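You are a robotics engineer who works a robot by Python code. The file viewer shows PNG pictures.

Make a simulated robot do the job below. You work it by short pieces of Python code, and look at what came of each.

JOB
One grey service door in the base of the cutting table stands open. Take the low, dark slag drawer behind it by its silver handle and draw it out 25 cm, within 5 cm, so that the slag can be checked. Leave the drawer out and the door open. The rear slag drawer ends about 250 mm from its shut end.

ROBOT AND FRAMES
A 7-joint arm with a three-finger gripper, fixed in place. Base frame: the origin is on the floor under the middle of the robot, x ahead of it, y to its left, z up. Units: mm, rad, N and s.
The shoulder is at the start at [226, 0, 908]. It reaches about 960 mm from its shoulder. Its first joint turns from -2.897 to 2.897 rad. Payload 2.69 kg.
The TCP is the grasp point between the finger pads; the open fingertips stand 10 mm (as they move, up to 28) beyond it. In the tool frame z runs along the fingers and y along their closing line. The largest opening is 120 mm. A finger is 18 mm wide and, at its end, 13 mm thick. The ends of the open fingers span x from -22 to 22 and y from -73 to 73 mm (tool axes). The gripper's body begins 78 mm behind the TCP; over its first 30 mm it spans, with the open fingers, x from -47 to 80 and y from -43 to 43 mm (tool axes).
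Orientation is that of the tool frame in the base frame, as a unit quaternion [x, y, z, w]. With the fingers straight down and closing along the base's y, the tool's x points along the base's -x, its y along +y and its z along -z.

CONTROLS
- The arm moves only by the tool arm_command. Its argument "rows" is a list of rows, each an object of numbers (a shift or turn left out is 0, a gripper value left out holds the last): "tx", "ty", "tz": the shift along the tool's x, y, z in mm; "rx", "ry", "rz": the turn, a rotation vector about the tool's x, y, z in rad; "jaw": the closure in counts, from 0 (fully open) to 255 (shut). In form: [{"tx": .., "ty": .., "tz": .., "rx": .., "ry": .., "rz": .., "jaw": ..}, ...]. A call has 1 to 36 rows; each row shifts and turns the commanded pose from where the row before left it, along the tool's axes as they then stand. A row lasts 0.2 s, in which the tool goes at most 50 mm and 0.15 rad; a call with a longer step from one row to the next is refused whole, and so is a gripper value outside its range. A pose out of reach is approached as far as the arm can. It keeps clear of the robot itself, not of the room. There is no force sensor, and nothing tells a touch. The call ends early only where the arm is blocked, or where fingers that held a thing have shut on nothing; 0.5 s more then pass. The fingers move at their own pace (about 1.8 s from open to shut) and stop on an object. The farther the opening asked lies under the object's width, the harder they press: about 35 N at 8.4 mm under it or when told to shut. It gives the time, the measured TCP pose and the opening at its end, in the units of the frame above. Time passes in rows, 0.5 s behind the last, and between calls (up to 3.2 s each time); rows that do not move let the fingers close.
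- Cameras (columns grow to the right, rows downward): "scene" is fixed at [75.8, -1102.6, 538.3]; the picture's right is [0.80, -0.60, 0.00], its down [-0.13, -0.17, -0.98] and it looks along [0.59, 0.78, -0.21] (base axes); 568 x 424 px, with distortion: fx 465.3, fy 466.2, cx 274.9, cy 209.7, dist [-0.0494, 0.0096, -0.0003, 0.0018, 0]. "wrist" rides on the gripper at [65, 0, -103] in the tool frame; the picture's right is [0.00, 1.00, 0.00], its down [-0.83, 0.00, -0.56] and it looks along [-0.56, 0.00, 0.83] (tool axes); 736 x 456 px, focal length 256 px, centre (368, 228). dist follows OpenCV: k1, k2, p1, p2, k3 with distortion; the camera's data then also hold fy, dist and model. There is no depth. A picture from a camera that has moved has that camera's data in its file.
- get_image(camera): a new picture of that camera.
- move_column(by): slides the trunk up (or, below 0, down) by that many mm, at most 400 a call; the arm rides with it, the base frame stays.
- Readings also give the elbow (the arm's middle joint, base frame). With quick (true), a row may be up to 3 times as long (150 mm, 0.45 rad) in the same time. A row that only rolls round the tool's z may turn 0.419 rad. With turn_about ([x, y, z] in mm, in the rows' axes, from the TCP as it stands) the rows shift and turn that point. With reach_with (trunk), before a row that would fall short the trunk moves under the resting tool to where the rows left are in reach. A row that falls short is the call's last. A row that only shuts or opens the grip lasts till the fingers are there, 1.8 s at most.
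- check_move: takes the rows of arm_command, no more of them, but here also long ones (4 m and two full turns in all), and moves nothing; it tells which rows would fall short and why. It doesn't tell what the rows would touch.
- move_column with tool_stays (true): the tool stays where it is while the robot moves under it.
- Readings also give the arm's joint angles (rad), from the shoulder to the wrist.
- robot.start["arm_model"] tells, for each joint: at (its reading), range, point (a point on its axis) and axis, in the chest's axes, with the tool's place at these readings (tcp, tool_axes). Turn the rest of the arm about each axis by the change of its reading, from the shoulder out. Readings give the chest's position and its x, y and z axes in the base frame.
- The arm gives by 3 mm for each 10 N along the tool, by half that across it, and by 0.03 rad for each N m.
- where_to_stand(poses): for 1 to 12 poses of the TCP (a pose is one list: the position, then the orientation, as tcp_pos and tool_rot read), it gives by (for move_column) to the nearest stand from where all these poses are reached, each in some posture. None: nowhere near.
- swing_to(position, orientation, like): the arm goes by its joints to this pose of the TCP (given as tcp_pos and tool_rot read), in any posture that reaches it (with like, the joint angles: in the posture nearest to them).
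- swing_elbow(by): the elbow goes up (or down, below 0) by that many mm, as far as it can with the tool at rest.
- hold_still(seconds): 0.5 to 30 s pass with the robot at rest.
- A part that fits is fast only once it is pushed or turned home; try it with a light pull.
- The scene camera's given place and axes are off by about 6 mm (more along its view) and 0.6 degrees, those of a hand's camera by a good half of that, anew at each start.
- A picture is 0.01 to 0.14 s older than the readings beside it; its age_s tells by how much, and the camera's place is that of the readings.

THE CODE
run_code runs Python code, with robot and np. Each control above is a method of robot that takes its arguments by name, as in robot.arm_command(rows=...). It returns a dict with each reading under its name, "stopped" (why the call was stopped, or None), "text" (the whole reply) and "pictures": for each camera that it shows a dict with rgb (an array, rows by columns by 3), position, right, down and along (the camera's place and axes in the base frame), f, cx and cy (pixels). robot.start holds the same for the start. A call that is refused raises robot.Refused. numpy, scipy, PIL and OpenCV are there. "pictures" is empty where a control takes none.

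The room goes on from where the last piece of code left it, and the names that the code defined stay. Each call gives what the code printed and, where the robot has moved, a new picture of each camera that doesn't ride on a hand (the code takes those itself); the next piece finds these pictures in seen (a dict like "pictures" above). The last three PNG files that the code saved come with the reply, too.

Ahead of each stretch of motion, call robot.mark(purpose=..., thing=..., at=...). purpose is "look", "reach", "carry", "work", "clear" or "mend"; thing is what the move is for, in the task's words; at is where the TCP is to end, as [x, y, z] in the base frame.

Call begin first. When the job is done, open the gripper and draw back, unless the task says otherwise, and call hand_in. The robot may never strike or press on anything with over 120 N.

Request:
begin()

```text
The code runs in /workdir/runs/start0.
t: 0.0
tcp_pos: [289.0, -496.2, 461.9]
tool_rot: [0.001, 1.0, 0.0, 0.0]
width: 120.0
joint angles: [1.686, 0.365, -0.307, 1.644, 0.119, -1.991, -1.349]
elbow: [216.5, -161.9, 585.5]
trunk travel left (down, up): [-485.0, 129.0]
chest position: [126.1, 0.6, 908.4]
chest axes: [[1.0, 0.0, 0.0], [0.0, 1.0, 0.0], [0.0, 0.0, 1.0]]
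at 0 s; pictures: scene
```

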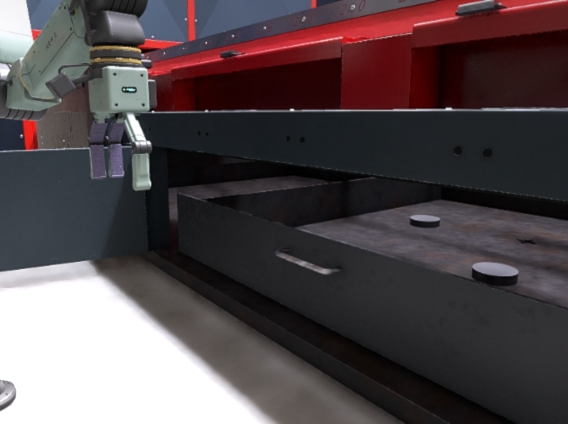

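```python
from PIL import Image
import cv2
print({k:v for k,v in robot.start.items() if k!='pictures'})
s=robot.get_image(camera='scene'); w=robot.get_image(camera='wrist')
S0=s['pictures']['scene']; W0=w['pictures']['wrist']
for p in (S0,W0): print({k:v for k,v in p.items() if k!='rgb'})
Image.fromarray(S0['rgb']).resize((1704,1272),Image.BICUBIC).save('s.png')
Image.fromarray(W0['rgb']).resize((1472,912),Image.BICUBIC).save('w.png')
```

```text
{'stopped': None, 'text': 't: 0.0\ntcp_pos: [289.0, -496.2, 461.9]\ntool_rot: [0.001, 1.0, 0.0, 0.0]\nwidth: 120.0\njoint angles: [1.686, 0.365, -0.307, 1.644, 0.119, -1.991, -1.349]\nelbow: [216.5, -161.9, 585.5]\ntrunk travel left (down, up): [-485.0, 129.0]\nchest position: [126.1, 0.6, 908.4]\nchest axes: [[1.0, 0.0, 0.0], [0.0, 1.0, 0.0], [0.0, 0.0, 1.0]]', 't': 0.0, 'tcp_pos': [289.0, -496.2, 461.9], 'tool_rot': [0.001, 1.0, 0.0, 0.0], 'width': 120.0, 'joint angles': [1.686, 0.365, -0.307, 1.644, 0.119, -1.991, -1.349], 'elbow': [216.5, -161.9, 585.5], 'trunk travel left (down, up)': [-485.0, 129.0], 'chest position': [126.1, 0.6, 908.4], 'chest axes': [[1.0, 0.0, 0.0], [0.0, 1.0, 0.0], [0.0, 0.0, 1.0]], 'arm_model': {'at': [1.68616, 0.36442, -0.3077, 1.6448, 0.11833, -1.9909, -1.34914], 'range': [[-2.86234, 2.86234], [-1.15192, 2.16421], [-2.56563, 2.56563], [0.03491, 2.56563], [-2.86234, 2.86234], [-2.00713, 2.00713], [-3.00197, 3.00197]], 'point': [[100.0, 0.0, 100.0], [100.0, 0.0, 0.0], [95.6, -38.2, -100.9], [92.2, -159.9, -324.4], [114.5, -277.4, -309.4], [163.7, -495.4, -209.5], [163.6, -495.4, -279.5]], 'axis': [[0.0, 0.0, -1.0], [-0.9934, 0.115, 0.0], [-0.041, -0.354, -0.9343], [-0.9793, -0.1715, 0.108], [0.201, -0.8907, 0.4079], [-0.9755, -0.22, 0.0002], [-0.0002, 0.0, -1.0]], 'slides': [False, False, False, False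, False, False, False], 'tcp': [163.6, -495.4, -444.9], 'tool_axes': [[-1.0, -0.0002, 0.0002], [-0.0002, 1.0, 0.0], [-0.0002, 0.0, -1.0]]}}
{'position': array([   75.8, -1102.6,   538.3]), 'right': array([ 0.7983, -0.6023,  0.    ]), 'down': array([-0.1278, -0.1694, -0.9772]), 'along': array([ 0.5886,  0.7801, -0.2123]), 'f': 465.3, 'cx': 274.9, 'cy': 209.7, 'fy': 466.2, 'dist': array([-0.0494,  0.0096, -0.0003,  0.0018,  0.    ]), 'model': 'radial', 'age_s': 0.032}
{'position': array([ 223.7, -496.3,  565.7]), 'right': array([-3.6e-03,  1.0e+00, -3.0e-04]), 'down': array([0.8317, 0.0032, 0.5552]), 'along': array([ 0.5552,  0.0019, -0.8317]), 'f': 256.1, 'cx': 368.0, 'cy': 228.0, 'age_s': 0.029}
at 0 s; pictures: s.png, w.png
```

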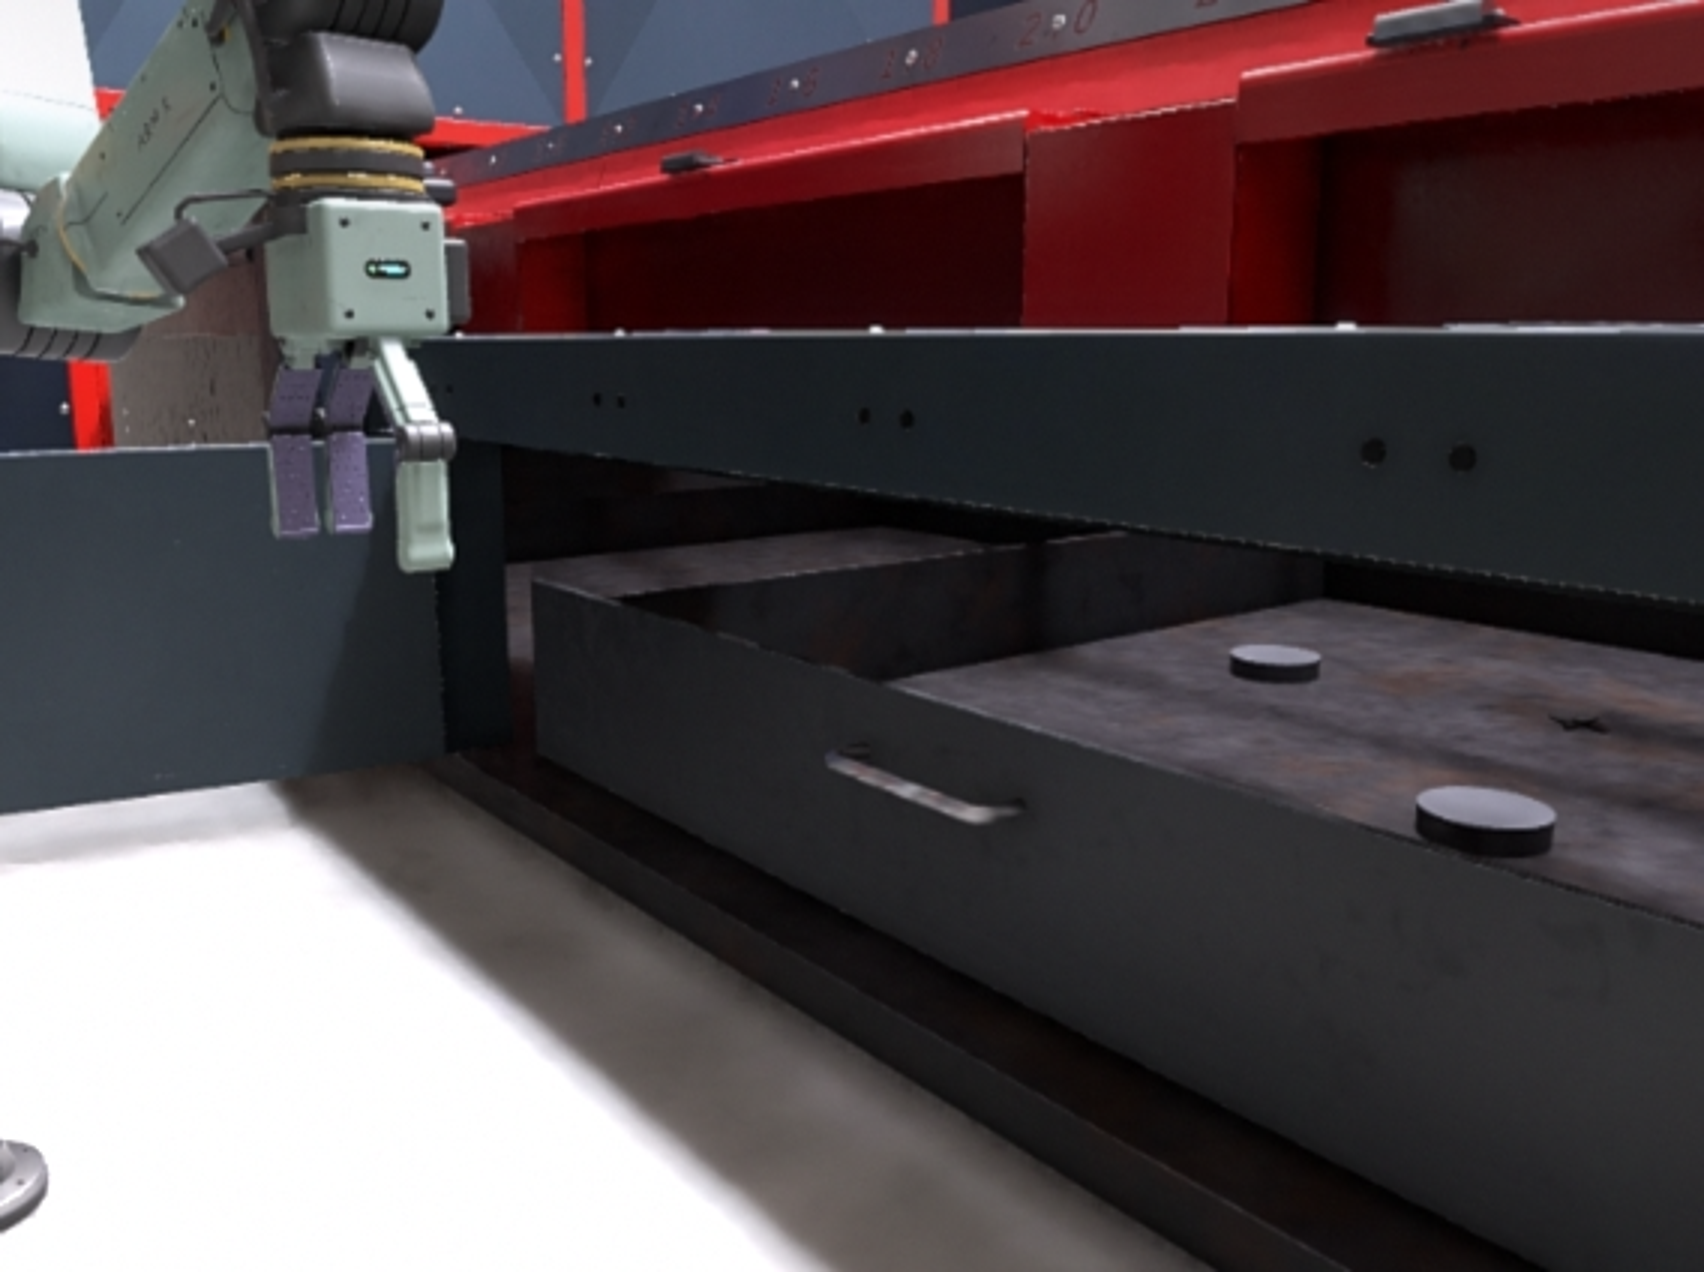

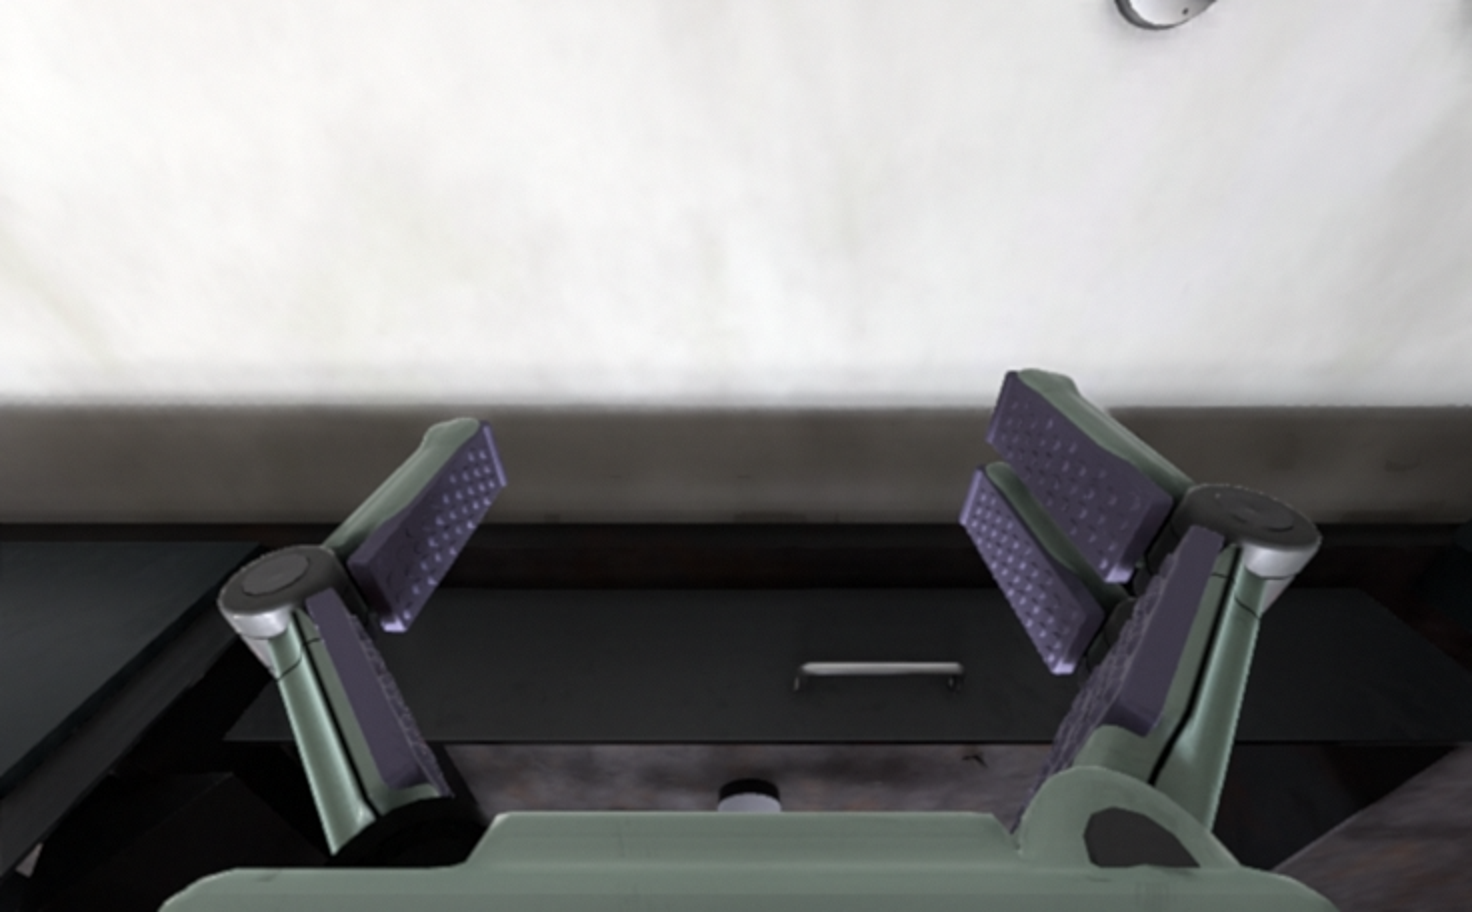

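```python
def crop(p,box,sc,name,g=0.6):
    a=(255*(p['rgb']/255.)**g).astype(np.uint8)
    im=Image.fromarray(a).crop(box); im=im.resize((im.width*sc,im.height*sc),Image.BICUBIC); im.save(name)
crop(S0,(260,230,360,290),12,'a.png')
crop(W0,(390,315,490,360),12,'b.png')
crop(W0,(0,200,736,456),2,'c.png',0.45)
def ray(p,u,v):
    if 'dist' in p:
        K=np.array([[p['f'],0,p['cx']],[0,p['fy'],p['cy']],[0,0,1]])
        x,y=cv2.undistortPoints(np.array([[[u,v]]],float),K,np.array(p['dist']))[0,0]
    else: x,y=(u-p['cx'])/p['f'],(v-p['cy'])/p['f']
    d=p['right']*x+p['down']*y+p['along']; return np.array(p['position']),d/np.linalg.norm(d)
def tri(*rs):
    A=np.zeros((3,3));b=np.zeros(3)
    for o,d in rs:
        M=np.eye(3)-np.outer(d,d);A+=M;b+=M@o
    X=np.linalg.solve(A,b)
    return X.round(1),[round(np.linalg.norm(np.cross(X-o,d)),1) for o,d in rs]
def hit(r,ax,val):
    o,d=r; return (o+d*(val-o[ax])/d[ax]).round(1)
print(tri(ray(S0,277,253),ray(W0,480,334)))
print(tri(ray(S0,327,272),ray(W0,401,334)))
```

```text
(array([ 745.1, -235.3,  201.9]), [np.float64(12.0), np.float64(12.0)])
(array([ 739.7, -418. ,  206.5]), [np.float64(11.5), np.float64(11.5)])
at 0 s; pictures: a.png, b.png, c.png
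```

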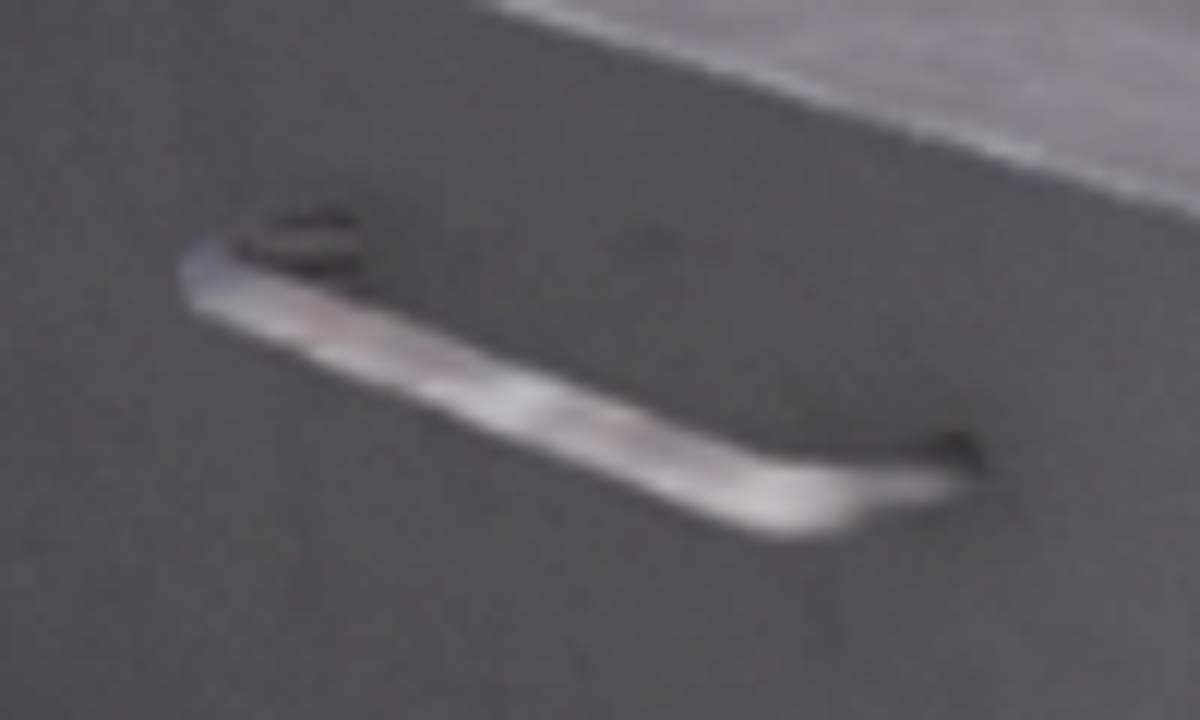

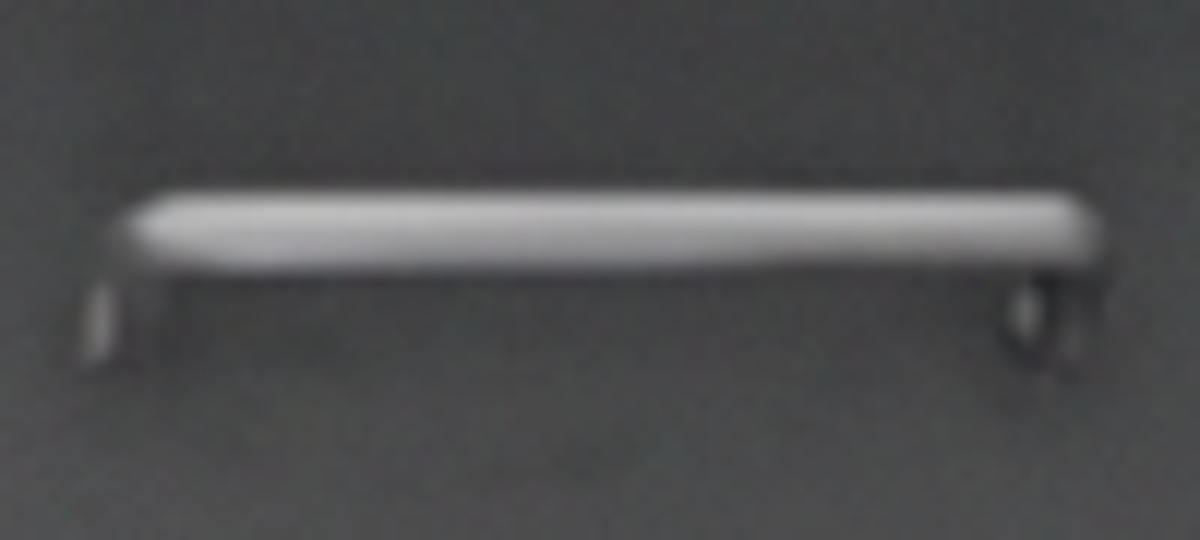

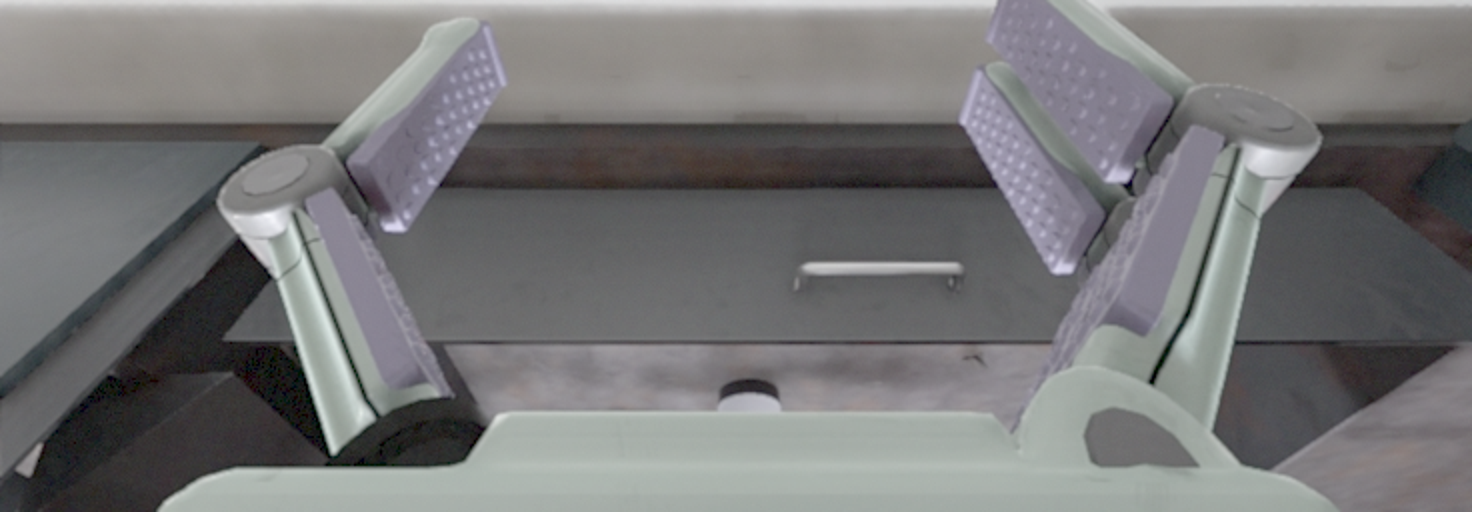

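```python
print('handle far',tri(ray(S0,260+215/12-.5,230+272/12-.5),ray(W0,390+1065/12-.5,315+230/12-.5)))
print('handle near',tri(ray(S0,260+795/12-.5,230+500/12-.5),ray(W0,390+150/12-.5,315+230/12-.5)))
print('foot far',tri(ray(S0,260+340/12-.5,230+240/12-.5),ray(W0,390+1045/12-.5,315+335/12-.5)))
print('foot near',tri(ray(S0,260+960/12-.5,230+470/12-.5),ray(W0,390+120/12-.5,315+335/12-.5)))
print('drawer far bottom',tri(ray(S0,537/3,755/3),ray(W0,1360/2,589/2)))
print('drawer far top',tri(ray(S0,533/3,580/3),ray(W0,1500/2,742/2)))
print('puck',tri(ray(S0,1486/3,805/3),ray(W0,749/2,805/2)))
print('star',tri(ray(S0,1580/3,722/3),ray(W0,975/2,759/2)))
print('floor edge wrist',[hit(ray(W0,u,261),2,0) for u in (10,100,300,450,700)])
print('floor edge scene',[hit(ray(S0,u/3,v/3),2,0) for u,v in ((430,770),(800,1010),(1200,1268))])
print('shadow wrist',[hit(ray(W0,u,203),2,0) for u in (10,100,300,450,700)])
print('shadow scene',[hit(ray(S0,u/3,v/3),2,0) for u,v in ((300,825),(550,1040),(810,1268))])
for x in (700,730,760):
  print(x,'beam low',[hit(ray(S0,u/3,v/3),0,x) for u,v in ((502,445),(1100,524),(1700,604))],'top',[hit(ray(S0,u/3,v/3),0,x) for u,v in ((502,337),(1100,335),(1700,335))])
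  print('hinge',hit(ray(S0,445/3,755/3),0,x),hit(ray(S0,438/3,436/3),0,x))
def proj(p,X):
    d=np.array(X,float)-p['position']; c=np.array([d@p['right'],d@p['down'],d@p['along']])
    if 'dist' in p:
        K=np.array([[p['f'],0,p['cx']],[0,p['fy'],p['cy']],[0,0,1]])
        return cv2.projectPoints(c[None],np.zeros(3),np.zeros(3),K,np.array(p['dist']))[0].ravel().round(1)
    return np.array([p['cx']+p['f']*c[0]/c[2],p['cy']+p['f']*c[1]/c[2]]).round(1)
for X in ([289-9,-496.2-73,452],[289+9,-496.2-73,452],[289-22,-436,452],[289+22,-436,452]): print(X,proj(S0,X)*3+1,proj(W0,X)*2)
crop(S0,(0,0,568,424),3,'a.png',0.5)
crop(S0,(60,80,180,210),9,'b.png',0.8)
```

```text
handle far (array([ 740.8, -241.5,  205.3]), [np.float64(10.8), np.float64(10.8)])
handle near (array([ 737.4, -416. ,  207.8]), [np.float64(11.0), np.float64(11.0)])
foot far (array([ 776.9, -236.5,  204.2]), [np.float64(10.6), np.float64(10.6)])
foot near (array([ 775.1, -418.9,  205.9]), [np.float64(10.5), np.float64(10.5)])
drawer far bottom (array([816.2, 468.4,  15.1]), [np.float64(14.7), np.float64(14.7)])
drawer far top (array([723. , 258.4, 287.7]), [np.float64(19.0), np.float64(19.0)])
puck (array([1373.6, -465. ,   90.6]), [np.float64(9.6), np.float64(9.6)])
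star (array([ 700.5, -558.2,  361.7]), [np.float64(253.0), np.float64(253.0)])
floor edge wrist [array([  720.6, -1535.4,     0. ]), array([  719.6, -1273.7,     0. ]), array([ 717.4, -692.2,    0. ]), array([ 715.7, -256.3,    0. ]), array([712.9, 469.7,   0. ])]
floor edge scene [array([678.5, 512.9,   0. ]), array([ 681.3, -266.7,    0. ]), array([ 680.4, -666.8,    0. ])]
shadow wrist [array([  529.7, -1388.3,     0. ]), array([  528.9, -1163.8,     0. ]), array([ 527. , -664.9,    0. ]), array([ 525.6, -290.8,    0. ]), array([523.3, 332.2,   0. ])]
shadow scene [array([486.5, 409.9,   0. ]), array([ 497. , -190.7,    0. ]), array([ 498.3, -527.7,    0. ])]
700 beam low [array([700. , 297.8, 414.7]), array([ 700. , -546. ,  423.7]), array([ 700. , -875.6,  427.8])] top [array([700. , 285.7, 528. ]), array([ 700. , -540.3,  533.3]), array([ 700. , -862.8,  536.5])]
hinge [700.  515.1  14.9] [700.  477.4 413.6]
730 beam low [array([730. , 365.1, 408.8]), array([ 730. , -519.3,  418.2]), array([ 730. , -864.7,  422.5])] top [array([730. , 352.4, 527.5]), array([ 730. , -513.2,  533.1]), array([ 730. , -851.2,  536.4])]
hinge [730.  592.9 -10.3] [730.  553.4 407.7]
760 beam low [array([760. , 432.4, 402.9]), array([ 760. , -492.5,  412.7]), array([ 760. , -853.8,  417.2])] top [array([760. , 419.2, 527. ]), array([ 760. , -486.2,  532.8]), array([ 760. , -839.7,  536.4])]
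hinge [760.  670.6 -35.4] [760.  629.3 401.7]
[280, -569.2, 452] [429.7 549.4] [438.2 388.6]
[298, -569.2, 452] [472.  545.2] [460. 450.]
[267, -436, 452] [297.1 517. ] [995.6 339.8]
[311, -436, 452] [388.  509.5] [950.8 490.6]
at 0 s; pictures: a.png, b.png
```

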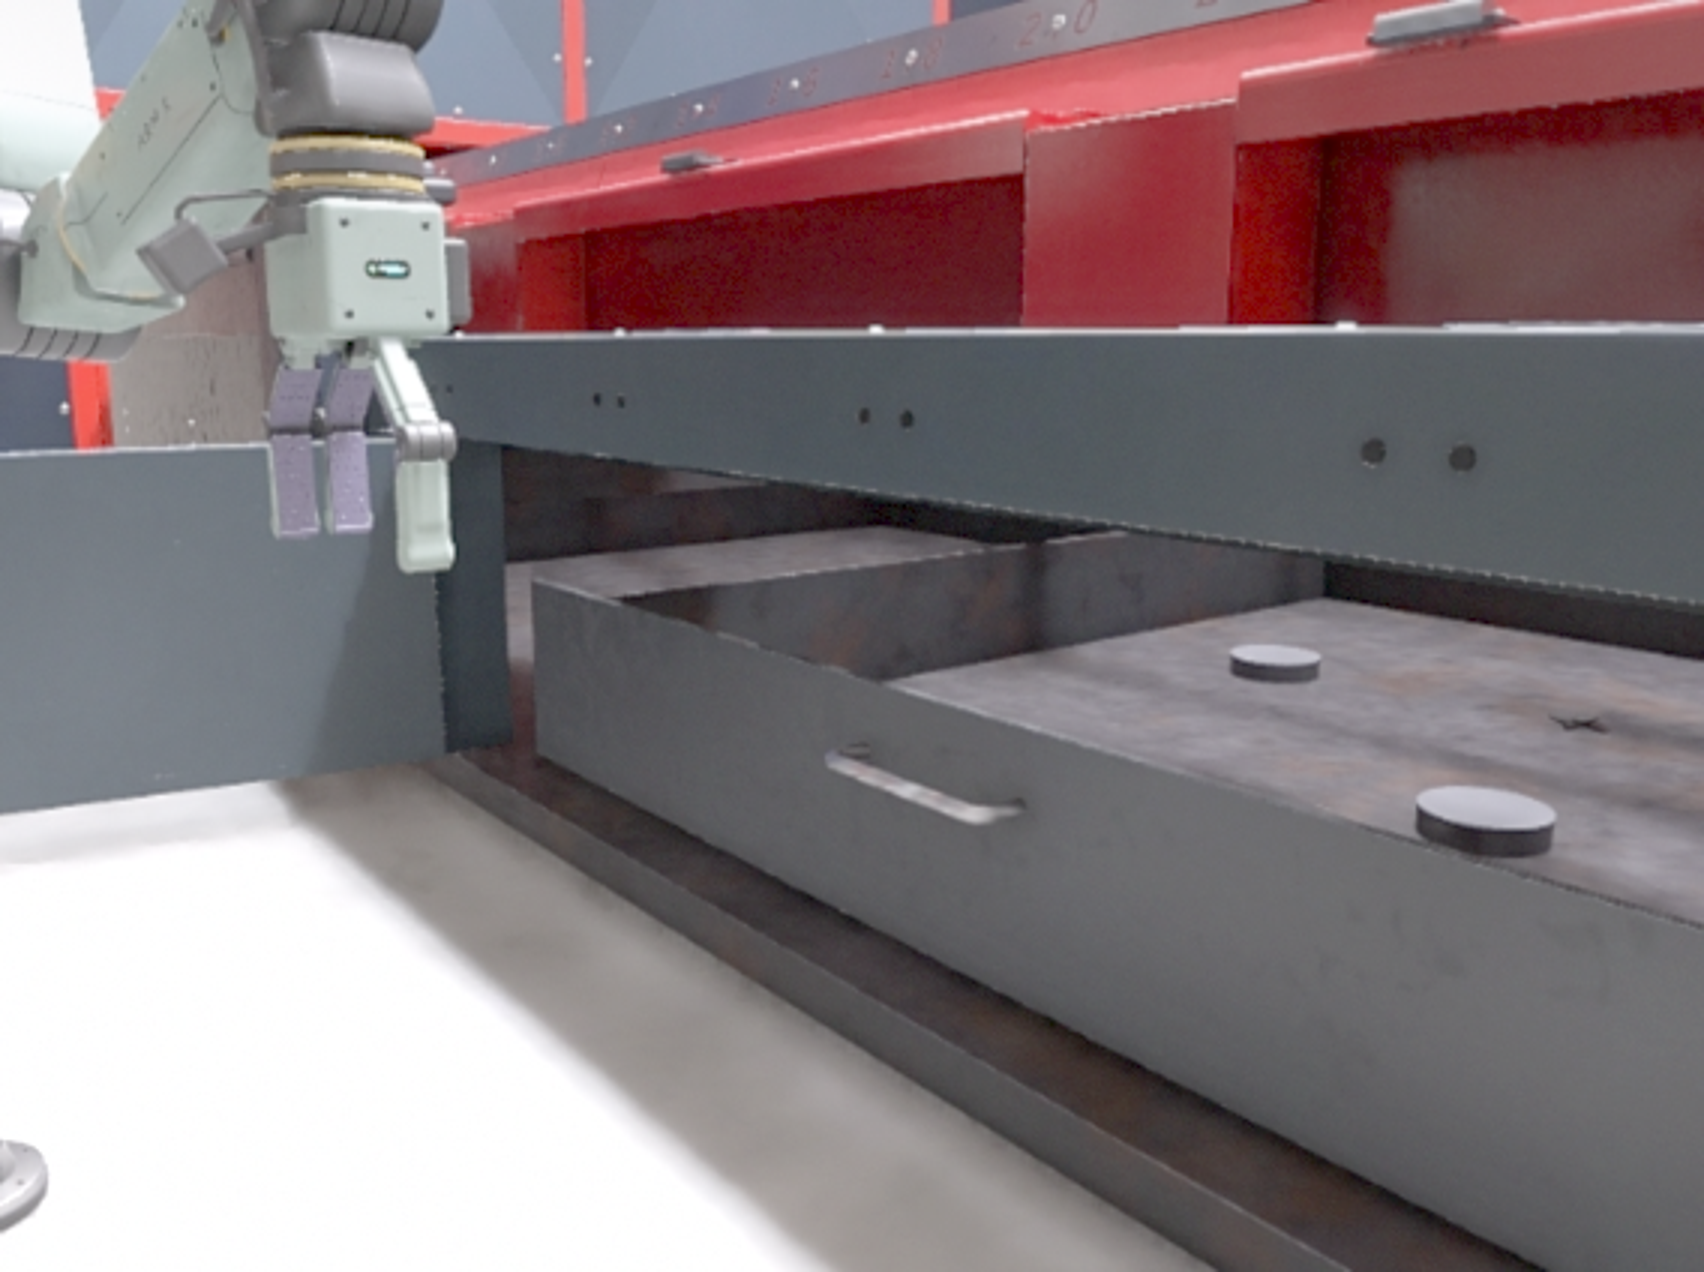

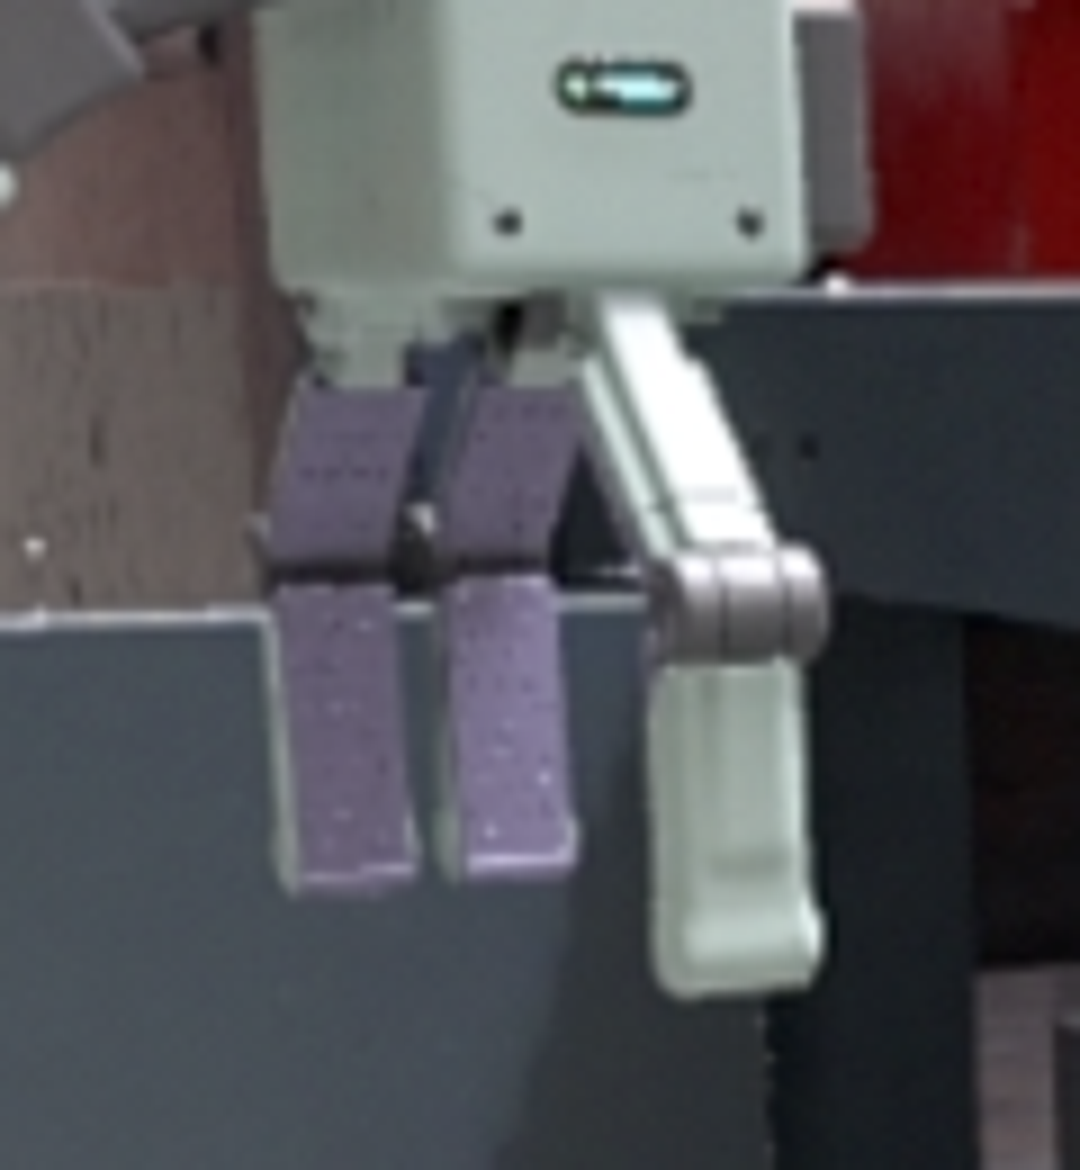

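```python
from scipy.spatial.transform import Rotation as R
a=ray(S0,128,183)[1]; b=ray(S0,128+6,183-6.5)[1]
Rc=R.from_rotvec(np.cross(a,b))
def fix(p):
    q=dict(p)
    for k in ('right','down','along'): q[k]=Rc.apply(p[k])
    return q
S=fix(S0)
print('handle far',tri(ray(S,260+215/12-.5,230+272/12-.5),ray(W0,390+1065/12-.5,315+230/12-.5)))
print('handle near',tri(ray(S,260+795/12-.5,230+500/12-.5),ray(W0,390+150/12-.5,315+230/12-.5)))
print('foot far',tri(ray(S,260+340/12-.5,230+240/12-.5),ray(W0,390+1045/12-.5,315+335/12-.5)))
print('foot near',tri(ray(S,260+960/12-.5,230+470/12-.5),ray(W0,390+120/12-.5,315+335/12-.5)))
print('drawer far bottom',tri(ray(S,537/3,755/3),ray(W0,1360/2,589/2)))
print('floor edge scene',[hit(ray(S,u/3,v/3),2,0) for u,v in ((430,770),(800,1010),(1200,1268))])
print('shadow scene',[hit(ray(S,u/3,v/3),2,0) for u,v in ((300,825),(550,1040),(810,1268))])
for x in (660,700):
  print(x,'beam low',[hit(ray(S,u/3,v/3),0,x) for u,v in ((502,445),(1100,524),(1700,604))],'top',[hit(ray(S,u/3,v/3),0,x) for u,v in ((502,337),(1100,335),(1700,335))])
  print('hinge',hit(ray(S,445/3,755/3),0,x),hit(ray(S,438/3,436/3),0,x))
print('robot foot',hit(ray(S,3,395),2,0),hit(ray(W0,580,3),2,0))
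def ori(pitch,yaw=0,up=1):
    z=np.array([np.cos(pitch)*np.cos(yaw),np.cos(pitch)*np.sin(yaw),-np.sin(pitch)])
    y=up*np.array([np.sin(pitch)*np.cos(yaw),np.sin(pitch)*np.sin(yaw),np.cos(pitch)])
    return R.from_matrix(np.c_[np.cross(y,z),y,z])
for up in (1,-1):
  for p in (0,15,30,45):
    q=list(ori(np.radians(p),0,up).as_quat())
    print(up,p,robot.where_to_stand(poses=[[x,-335,220]+q for x in (730,600,480,420)])['text'])
```

```text
handle far (array([ 751. , -240.8,  210. ]), [np.float64(1.1), np.float64(1.1)])
handle near (array([ 746.5, -416.4,  211.4]), [np.float64(2.8), np.float64(2.8)])
foot far (array([ 788.3, -235.2,  208.5]), [np.float64(0.8), np.float64(0.8)])
foot near (array([ 785.1, -419.2,  209.3]), [np.float64(2.3), np.float64(2.3)])
drawer far bottom (array([815.8, 445. ,  35.8]), [np.float64(1.0), np.float64(1.0)])
floor edge scene [array([728.8, 580.2,   0. ]), array([ 710.6, -247.4,    0. ]), array([ 699.1, -661.3,    0. ])]
shadow scene [array([525.3, 468.4,   0. ]), array([ 522.5, -167.5,    0. ]), array([ 516.3, -517.1,    0. ])]
660 beam low [array([660. , 164.6, 443.9]), array([ 660. , -594.2,  441.6]), array([ 660. , -897.5,  441.3])] top [array([660. , 154.1, 546.7]), array([ 660. , -589.5,  543.1]), array([ 660. , -886.6,  542.6])]
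hinge [660.  354.6  86.3] [660.  322.9 445.1]
700 beam low [array([700. , 251.4, 437.4]), array([ 700. , -559.3,  435. ]), array([ 700. , -883.5,  434.7])] top [array([700. , 240.1, 547.3]), array([ 700. , -554.4,  543.4]), array([ 700. , -871.8,  542.9])]
hinge [700.  454.4  55.3] [700.  420.5 438.7]
robot foot [ 142.4 -132.2    0. ] [ 147.2 -141.9    0. ]
1 0 by: None
1 15 by: None
1 30 by: None
1 45 by: None
-1 0 by: None
-1 15 by: None
-1 30 by: None
-1 45 by: None
at 0 s; pictures: scene
```

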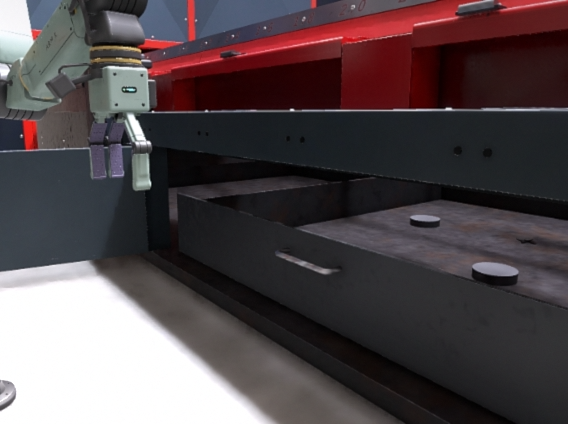

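```python
for up in (1,-1):
  for p in (0,20,40,60):
    q=list(ori(np.radians(p),0,up).as_quat())
    print(up,p,[(x,robot.where_to_stand(poses=[[x,-330,210]+q])['by']) for x in (750,650,550,500,440)])
AM=robot.start['arm_model']
q0=np.array(AM['at']);PT=np.array(AM['point']);AX=np.array(AM['axis']);AX/=np.linalg.norm(AX,axis=1)[:,None];RG=np.array(AM['range'])
T0=np.array(AM['tool_axes']).T
def fk(q,chest):
    Rm=np.eye(3);t=np.zeros(3);pts=[]
    for i in range(7):
        pts.append(Rm@PT[i]+t+chest)
        Ri=R.from_rotvec(AX[i]*(q[i]-q0[i])).as_matrix()
        t=t+Rm@(PT[i]-Ri@PT[i]);Rm=Rm@Ri
    return Rm@np.array(AM['tcp'])+t+chest,Rm@T0,np.array(pts)
print(fk(q0,np.array([126.1,.6,908.4])))
print(fk(np.zeros(7),np.array([126.1,.6,908.4])))
```

```text
1 0 [(750, None), (650, None), (550, None), (500, None), (440, None)]
1 20 [(750, -100.0), (650, -200.0), (550, -100.0), (500, -100.0), (440, None)]
1 40 [(750, -100.0), (650, 0.0), (550, None), (500, 0.0), (440, 0.0)]
1 60 [(750, -100.0), (650, 0.0), (550, 0.0), (500, None), (440, 0.0)]
-1 0 [(750, None), (650, None), (550, None), (500, None), (440, None)]
-1 20 [(750, -300.0), (650, -300.0), (550, -100.0), (500, None), (440, None)]
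-1 40 [(750, -300.0), (650, -200.0), (550, -100.0), (500, 0.0), (440, None)]
-1 60 [(750, -300.0), (650, -200.0), (550, -100.0), (500, -100.0), (440, -100.0)]
(array([ 289.7, -494.8,  463.5]), array([[-1.e+00, -2.e-04, -2.e-04],
       [-2.e-04,  1.e+00,  0.e+00],
       [ 2.e-04,  0.e+00, -1.e+00]]), array([[ 2.2610e+02,  6.0000e-01,  1.0084e+03],
       [ 2.2610e+02,  6.0000e-01,  9.0840e+02],
       [ 2.2170e+02, -3.7600e+01,  8.0750e+02],
       [ 2.1830e+02, -1.5930e+02,  5.8400e+02],
       [ 2.4060e+02, -2.7680e+02,  5.9900e+02],
       [ 2.8980e+02, -4.9480e+02,  6.9890e+02],
       [ 2.8970e+02, -4.9480e+02,  6.2890e+02]]))
(array([226.16724626,   0.5015113 , -47.07598612]), array([[-1.00000003e+00, -1.53503677e-04,  5.08278471e-06],
       [-1.53504013e-04,  1.00000001e+00, -6.54698336e-05],
       [-5.07273489e-06, -6.55106130e-05, -1.00000002e+00]]), array([[2.26100000e+02, 6.00000000e-01, 1.00840000e+03],
       [2.26100000e+02, 6.00000000e-01, 9.08400000e+02],
       [2.26065893e+02, 6.22035403e-01, 8.00421260e+02],
       [2.61363706e+02, 5.47477096e-01, 5.48372140e+02],
       [2.26075174e+02, 6.03417309e-01, 4.33119129e+02],
       [2.26151880e+02, 6.00819539e-01, 1.88324023e+02],
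       [2.26133326e+02, 5.12341551e-01, 1.18324010e+02]]))
at 0 s; pictures: scene
```

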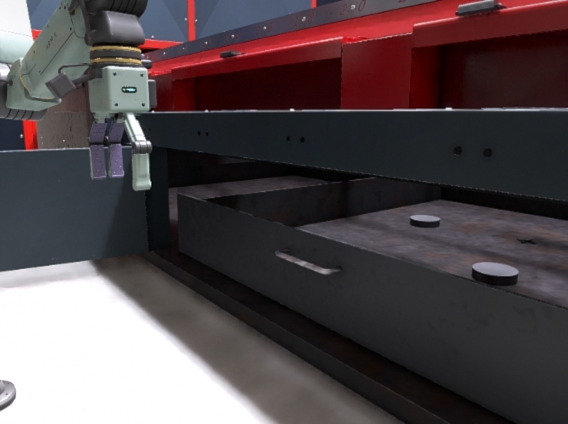

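```python
from scipy.spatial.transform import Slerp
def jac(q,ch):
    p,Rm,_=fk(q,ch);J=np.zeros((6,7))
    for i in range(7):
        d=q.copy();d[i]+=1e-4;p2,R2,_=fk(d,ch)
        J[:3,i]=(p2-p)/1e-4/300;J[3:,i]=R.from_matrix(R2@Rm.T).as_rotvec()/1e-4
    return p,Rm,J
mid=RG.mean(1);half=(RG[:,1]-RG[:,0])/2
def ik(q,ch,P,Rt,n=12):
    q=q.copy()
    for k in range(n):
        p,Rm,J=jac(q,ch)
        e=np.r_[(P-p)/300,R.from_matrix(Rt.as_matrix()@Rm.T).as_rotvec()]
        Ji=J.T@np.linalg.inv(J@J.T+1e-3*np.eye(6))
        g=-0.05*((q-mid)/half)**5 if k<5 else np.zeros(7)
        q=np.clip(q+Ji@e+(np.eye(7)-Ji@J)@g,RG[:,0],RG[:,1])
    p,Rm,pts=fk(q,ch)
    return q,np.linalg.norm(P-p),pts
Ps=np.array(robot.start['tcp_pos']);Rs=R.from_quat(robot.start['tool_rot'])
np.set_printoptions(suppress=True,linewidth=160)
for dz in (-120,-200,-280):
  for pd in (25,40):
    ch=np.array([126.1,.6,908.4+dz]);Rt=ori(np.radians(pd));z=Rt.as_matrix()[:,2]
    H=np.array([749,-328,210.]);q=q0.copy();P=Ps+[0,0,dz];Ra=Rs
    print(dz,pd)
    for name,Pb in (('pre',H-120*z),('grasp',H),('out',H-[250,0,0]),('clear',H-[250,0,0]-90*z)):
        sl=Slerp([0,1],R.concatenate([Ra,Rt]));em=0
        for t in np.linspace(0,1,9)[1:]:
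            q,e,pts=ik(q,ch,P+(Pb-P)*t,sl(t));em=max(em,e)
        P=Pb;Ra=Rt
        print('  ',name,q.round(2),round(em,1),'elbow',pts[3].round(),'wrist',pts[5].round())
```

```text
-120 25
   pre [ 1.17 -0.02 -0.14  1.5   1.11 -1.04  0.16] 1.8 elbow [242. -24. 428.] wrist [ 427. -328.  360.]
   grasp [ 0.99  0.23 -0.24  1.05  1.3  -0.73  0.05] 0.0 elbow [297. -93. 446.] wrist [ 536. -328.  310.]
   out [ 1.32 -0.12  0.06  1.46  1.18 -1.31 -0.14] 0.0 elbow [222.   8. 427.] wrist [ 286. -328.  310.]
   clear [ 1.35 -0.17  0.24  1.61  1.18 -1.53 -0.12] 0.0 elbow [212.  25. 428.] wrist [ 204. -328.  348.]
-120 40
   pre [ 1.1   0.05 -0.19  1.65  0.73 -1.17  0.55] 1.5 elbow [255. -42. 430.] wrist [ 477. -328.  439.]
   grasp [ 0.97  0.26 -0.27  1.17  0.81 -0.84  0.52] 0.0 elbow [305. -97. 449.] wrist [ 569. -328.  361.]
   out [ 1.28 -0.14  0.01  1.62  0.87 -1.3   0.11] 0.0 elbow [221.  14. 427.] wrist [ 319. -328.  361.]
   clear [ 1.3  -0.19  0.17  1.83  0.9  -1.53  0.13] 0.0 elbow [211.  32. 428.] wrist [ 250. -328.  419.]
-200 25
   pre [ 1.2  -0.03 -0.17  1.74  1.01 -1.15  0.38] 8.9 elbow [240. -19. 347.] wrist [ 427. -328.  360.]
   grasp [ 1.05  0.17 -0.28  1.37  1.06 -0.85  0.36] 0.0 elbow [281. -76. 359.] wrist [ 536. -328.  310.]
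   out [ 1.33 -0.17  0.05  1.73  1.14 -1.4   0.07] 0.0 elbow [218.  25. 348.] wrist [ 286. -328.  310.]
   clear [ 1.34 -0.19  0.25  1.85  1.19 -1.62  0.08] 0.0 elbow [209.  34. 349.] wrist [ 204. -328.  348.]
-200 40
   pre [ 1.13  0.08 -0.22  1.84  0.68 -1.33  0.71] 10.0 elbow [260. -52. 352.] wrist [ 477. -328.  439.]
   grasp [ 1.01  0.23 -0.3   1.44  0.69 -1.02  0.7 ] 0.0 elbow [296. -90. 365.] wrist [ 569. -328.  361.]
   out [ 1.3  -0.15 -0.    1.86  0.84 -1.45  0.28] 0.0 elbow [221.  20. 347.] wrist [ 319. -328.  361.]
   clear [ 1.31 -0.17  0.17  2.04  0.9  -1.68  0.29] 0.0 elbow [213.  25. 348.] wrist [ 250. -328.  419.]
-280 25
   pre [ 1.27 -0.   -0.25  1.93  0.94 -1.27  0.58] 18.8 elbow [244. -29. 268.] wrist [ 427. -328.  360.]
   grasp [ 1.12  0.17 -0.35  1.6   0.92 -0.97  0.6 ] 0.0 elbow [277. -77. 279.] wrist [ 536. -328.  310.]
   out [ 1.4  -0.17 -0.01  1.95  1.1  -1.5   0.27] 0.0 elbow [222.  26. 268.] wrist [ 286. -328.  310.]
   clear [ 1.4  -0.17  0.21  2.05  1.2  -1.73  0.28] 0.0 elbow [214.  25. 268.] wrist [ 204. -328.  348.]
-280 40
   pre [ 1.2   0.16 -0.31  1.98  0.68 -1.49  0.86] 20.4 elbow [268. -79. 278.] wrist [ 477. -328.  438.]
   grasp [ 1.09  0.26 -0.39  1.63  0.65 -1.18  0.86] 0.0 elbow [ 295. -102.  289.] wrist [ 569. -328.  361.]
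   out [ 1.4  -0.12 -0.09  2.05  0.82 -1.61  0.44] 0.0 elbow [228.   9. 267.] wrist [ 319. -328.  361.]
   clear [ 1.41 -0.09  0.08  2.2   0.93 -1.85  0.47] 0.0 elbow [223.  -1. 267.] wrist [ 250. -328.  419.]
at 0 s; pictures: none, as the robot has not moved
```

```python
def rows_for(P0,R0,poses,jaw=None):
    rows=[];P=np.array(P0,float);Ra=R0
    for i,(Pb,Rb) in enumerate(poses):
        t=Ra.inv().apply(np.array(Pb)-P);r=(Ra.inv()*Rb).as_rotvec()
        row=dict(zip(('tx','ty','tz','rx','ry','rz'),map(float,np.r_[t,r])))
        if jaw is not None: row['jaw']=jaw
        rows.append(row);P=np.array(Pb,float);Ra=Rb
    return rows
def ease(n,k=3):
    v=np.array([min(1,(i+1)/(k+1),(n-i)/(k+1)) for i in range(n)]);return np.clip(np.cumsum(v)/v.sum(),0,1)
def line(P0,R0,P1,R1,n,k=3):
    sl=Slerp([0,1],R.concatenate([R0,R1]))
    return [(np.array(P0)+(np.array(P1)-np.array(P0))*t,sl(t)) for t in ease(n,k)]
def pose(r): return np.array(r['tcp_pos']),R.from_quat(r['tool_rot'])
H=np.array([749,-328,210.]);Rg=ori(np.radians(30));zg=Rg.as_matrix()[:,2]
Pre=H-95*zg
robot.mark(purpose='reach',thing='silver handle of the slag drawer',at=[float(v) for v in Pre])
r=robot.move_column(by=-120);print(r['text'])
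P,Rn=pose(r)
rows=rows_for(P,Rn,line(P,Rn,Pre,Rg,16,2),jaw=128)
print(max(np.linalg.norm([x['rx'],x['ry'],x['rz']]) for x in rows))
print(robot.check_move(rows=rows)['text'])
```

```text
t: 1.4
tcp_pos: [290.0, -495.5, 392.3]
tool_rot: [0.001, 1.0, 0.0, 0.0]
width: 120.0
joint angles: [1.686, 0.365, -0.309, 1.646, 0.119, -1.993, -1.347]
elbow: [218.7, -160.5, 513.7]
out of reach, approached as far as the arm can: row 1 (row 1: the arm would meet the robot's body; short by 49.0 mm and 0.0 rad)
trunk travel left (down, up): [-414.0, 199.0]
chest position: [125.5, 0.3, 837.3]
chest axes: [[1.0, 0.0, 0.0], [0.0, 1.0, 0.0], [0.0, 0.0, 1.0]]
0.13013769280305318
every row is in reach
at 1 s; pictures: scene
```

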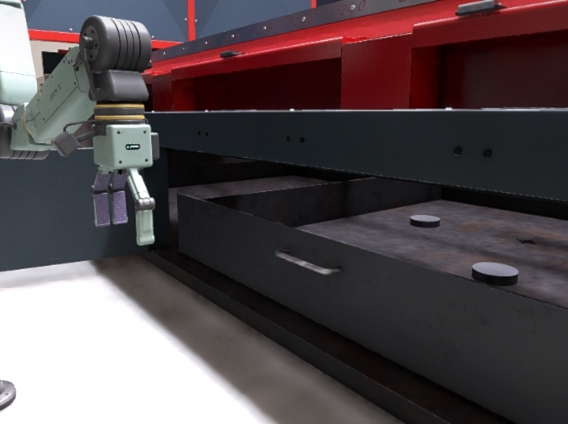

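```python
W1=robot.get_image(camera='wrist')['pictures']['wrist']
Image.fromarray(W1['rgb']).resize((1472,912),Image.BICUBIC).save('w.png')
for pd in (25,30,35,40,45):
  for yd in (0,):
    Rt=ori(np.radians(pd),np.radians(yd));z=Rt.as_matrix()[:,2]
    ps=line(P,Rn,H-95*z,Rt,16,2)+line(H-95*z,Rt,H+8*z,Rt,4,0)+line(H,Rt,H-[260,0,0],Rt,10,0)+line(H-[260,0,0],Rt,H-[260,0,0]-90*z,Rt,3,0)
    print(pd,yd,robot.check_move(rows=rows_for(P,Rn,ps))['text'])
    q=np.array(r['joint angles']);ch=np.array(r['chest position'])
    for i,(a,b) in enumerate(ps):
        q,e,pts=ik(q,ch,a,b)
        if i in (15,19,29,32): print('   ',q.round(2),round(e,1),pts[3].round())
```

```text
25 0 every row is in reach
    [ 1.13  0.07 -0.17  1.23  1.24 -0.91 -0.01] 0.0 [257. -51. 481.]
    [ 0.91  0.36 -0.21  0.7   1.58 -0.67 -0.29] 0.0 [ 329. -122.  513.]
    [ 1.37 -0.07  0.05  1.26  1.21 -1.28 -0.29] 0.0 [226. -11. 476.]
    [ 1.44 -0.12  0.19  1.43  1.16 -1.52 -0.27] 0.0 [217.   9. 476.]
30 0 every row is in reach
    [ 1.12  0.07 -0.19  1.31  1.07 -0.92  0.15] 0.0 [257. -50. 480.]
    [ 0.93  0.34 -0.25  0.79  1.37 -0.65 -0.06] 0.0 [ 324. -118.  510.]
    [ 1.36 -0.09  0.03  1.34  1.11 -1.26 -0.2 ] 0.0 [225.  -3. 476.]
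    [ 1.42 -0.15  0.17  1.53  1.08 -1.5  -0.18] 0.0 [216.  19. 476.]
35 0 every row is in reach
    [ 1.11  0.08 -0.21  1.37  0.92 -0.95  0.31] 0.0 [260. -52. 481.]
    [ 0.94  0.34 -0.28  0.86  1.16 -0.66  0.15] 0.0 [ 323. -116.  509.]
    [ 1.34 -0.1   0.02  1.4   1.01 -1.24 -0.11] 0.0 [224.   2. 476.]
    [ 1.39 -0.17  0.15  1.61  0.99 -1.48 -0.09] 0.0 [216.  25. 477.]
40 0 every row is in reach
    [ 1.09  0.1  -0.23  1.41  0.79 -1.    0.45] 0.0 [264. -57. 482.]
    [ 0.93  0.34 -0.29  0.9   0.98 -0.69  0.34] 0.0 [ 325. -116.  510.]
    [ 1.32 -0.11  0.    1.46  0.9  -1.24 -0.02] 0.0 [224.   5. 476.]
    [ 1.37 -0.18  0.13  1.69  0.9  -1.48 -0.  ] 0.0 [215.  28. 477.]
45 0 every row is in reach
    [ 1.06  0.12 -0.24  1.44  0.67 -1.06  0.57] 0.0 [271. -64. 484.]
    [ 0.92  0.36 -0.3   0.92  0.82 -0.74  0.49] 0.0 [ 329. -118.  512.]
    [ 1.3  -0.11 -0.02  1.5   0.8  -1.24  0.07] 0.0 [225.   6. 476.]
    [ 1.35 -0.18  0.1   1.75  0.8  -1.48  0.08] 0.0 [215.  29. 477.]
at 1 s; pictures: scene, w.png
```

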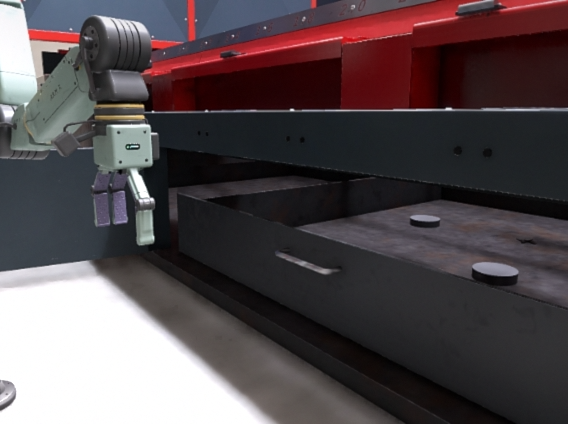

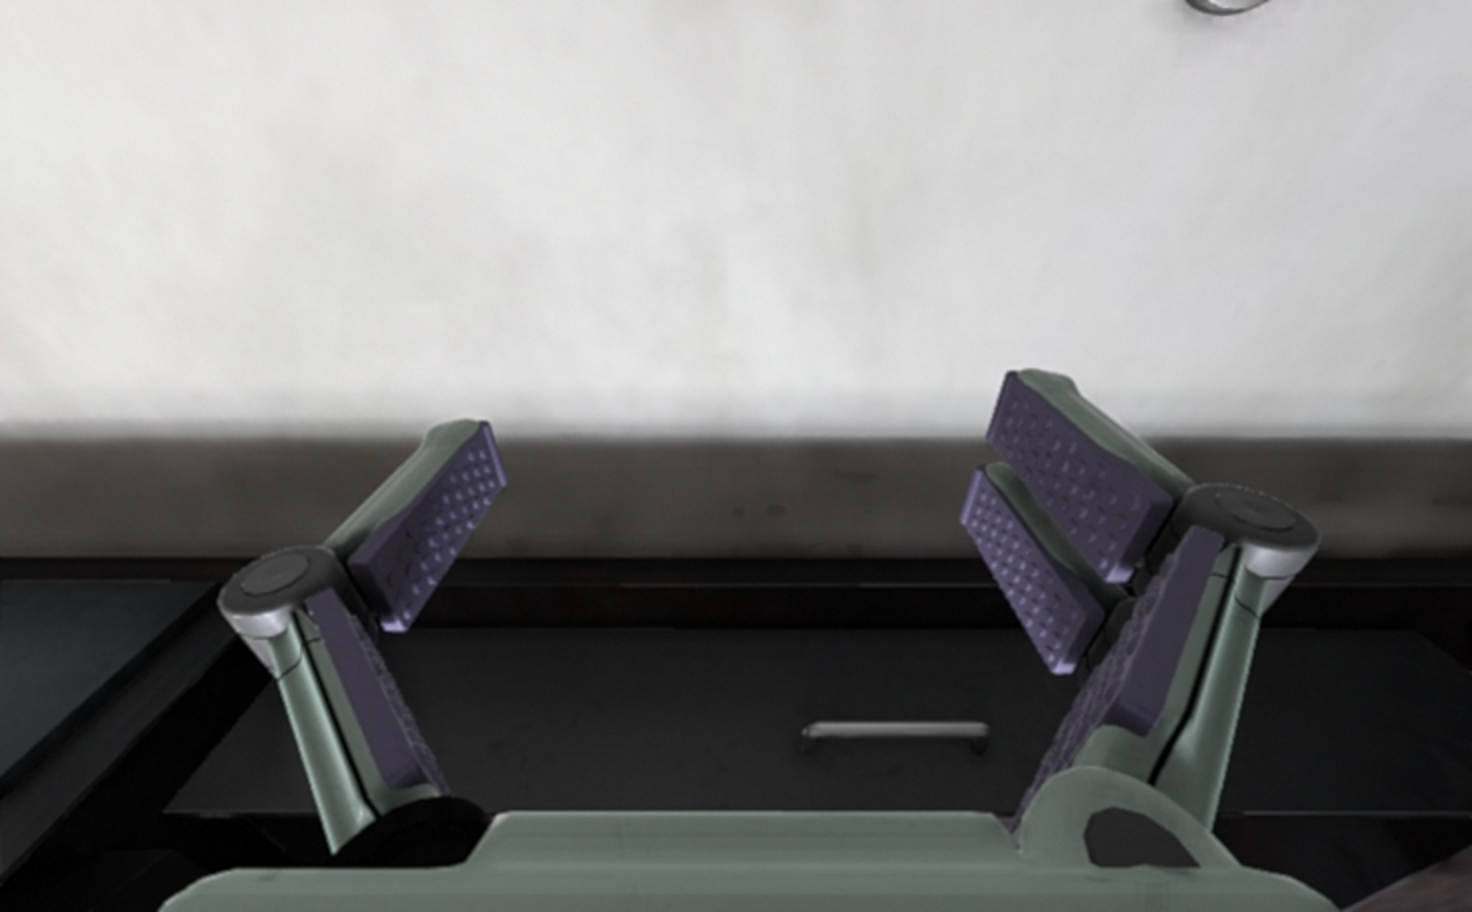

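```python
robot.mark(purpose='reach',thing='silver handle of the slag drawer',at=[float(v) for v in Pre])
rows=rows_for(P,Rn,line(P,Rn,Pre,Rg,16,2),jaw=150)
r=robot.arm_command(rows=rows);print(r['text'])
W2=robot.get_image(camera='wrist')['pictures']['wrist'];S2=robot.get_image(camera='scene')['pictures']['scene']
print({k:v for k,v in W2.items() if k!='rgb'})
crop(W2,(0,0,736,456),2,'w.png',0.7);crop(S2,(150,150,400,330),6,'s.png',0.7)
```

```text
t: 6.2
tcp_pos: [663.8, -325.5, 256.8]
tool_rot: [0.613, 0.613, 0.354, 0.353]
width: 49.6
joint angles: [-0.182, 0.532, 1.803, 1.312, 0.548, -1.309, -0.244]
elbow: [405.8, -2.9, 522.0]
joints allow a turn about the tool's z of: [4.014, -0.873]
trunk travel left (down, up): [-414.0, 199.0]
chest position: [125.5, 0.3, 837.3]
chest axes: [[1.0, 0.0001, 0.0], [-0.0001, 1.0, 0.0], [0.0, 0.0, 1.0]]
{'position': array([ 575.5, -262. ,  309.3]), 'right': array([0.499 , 0.0026, 0.8666]), 'down': array([-0.4804, -0.8315,  0.2792]), 'along': array([ 0.7212, -0.5556, -0.4136]), 'f': 256.1, 'cx': 368.0, 'cy': 228.0, 'age_s': 0.023}
at 6 s; pictures: scene, w.png, s.png
```

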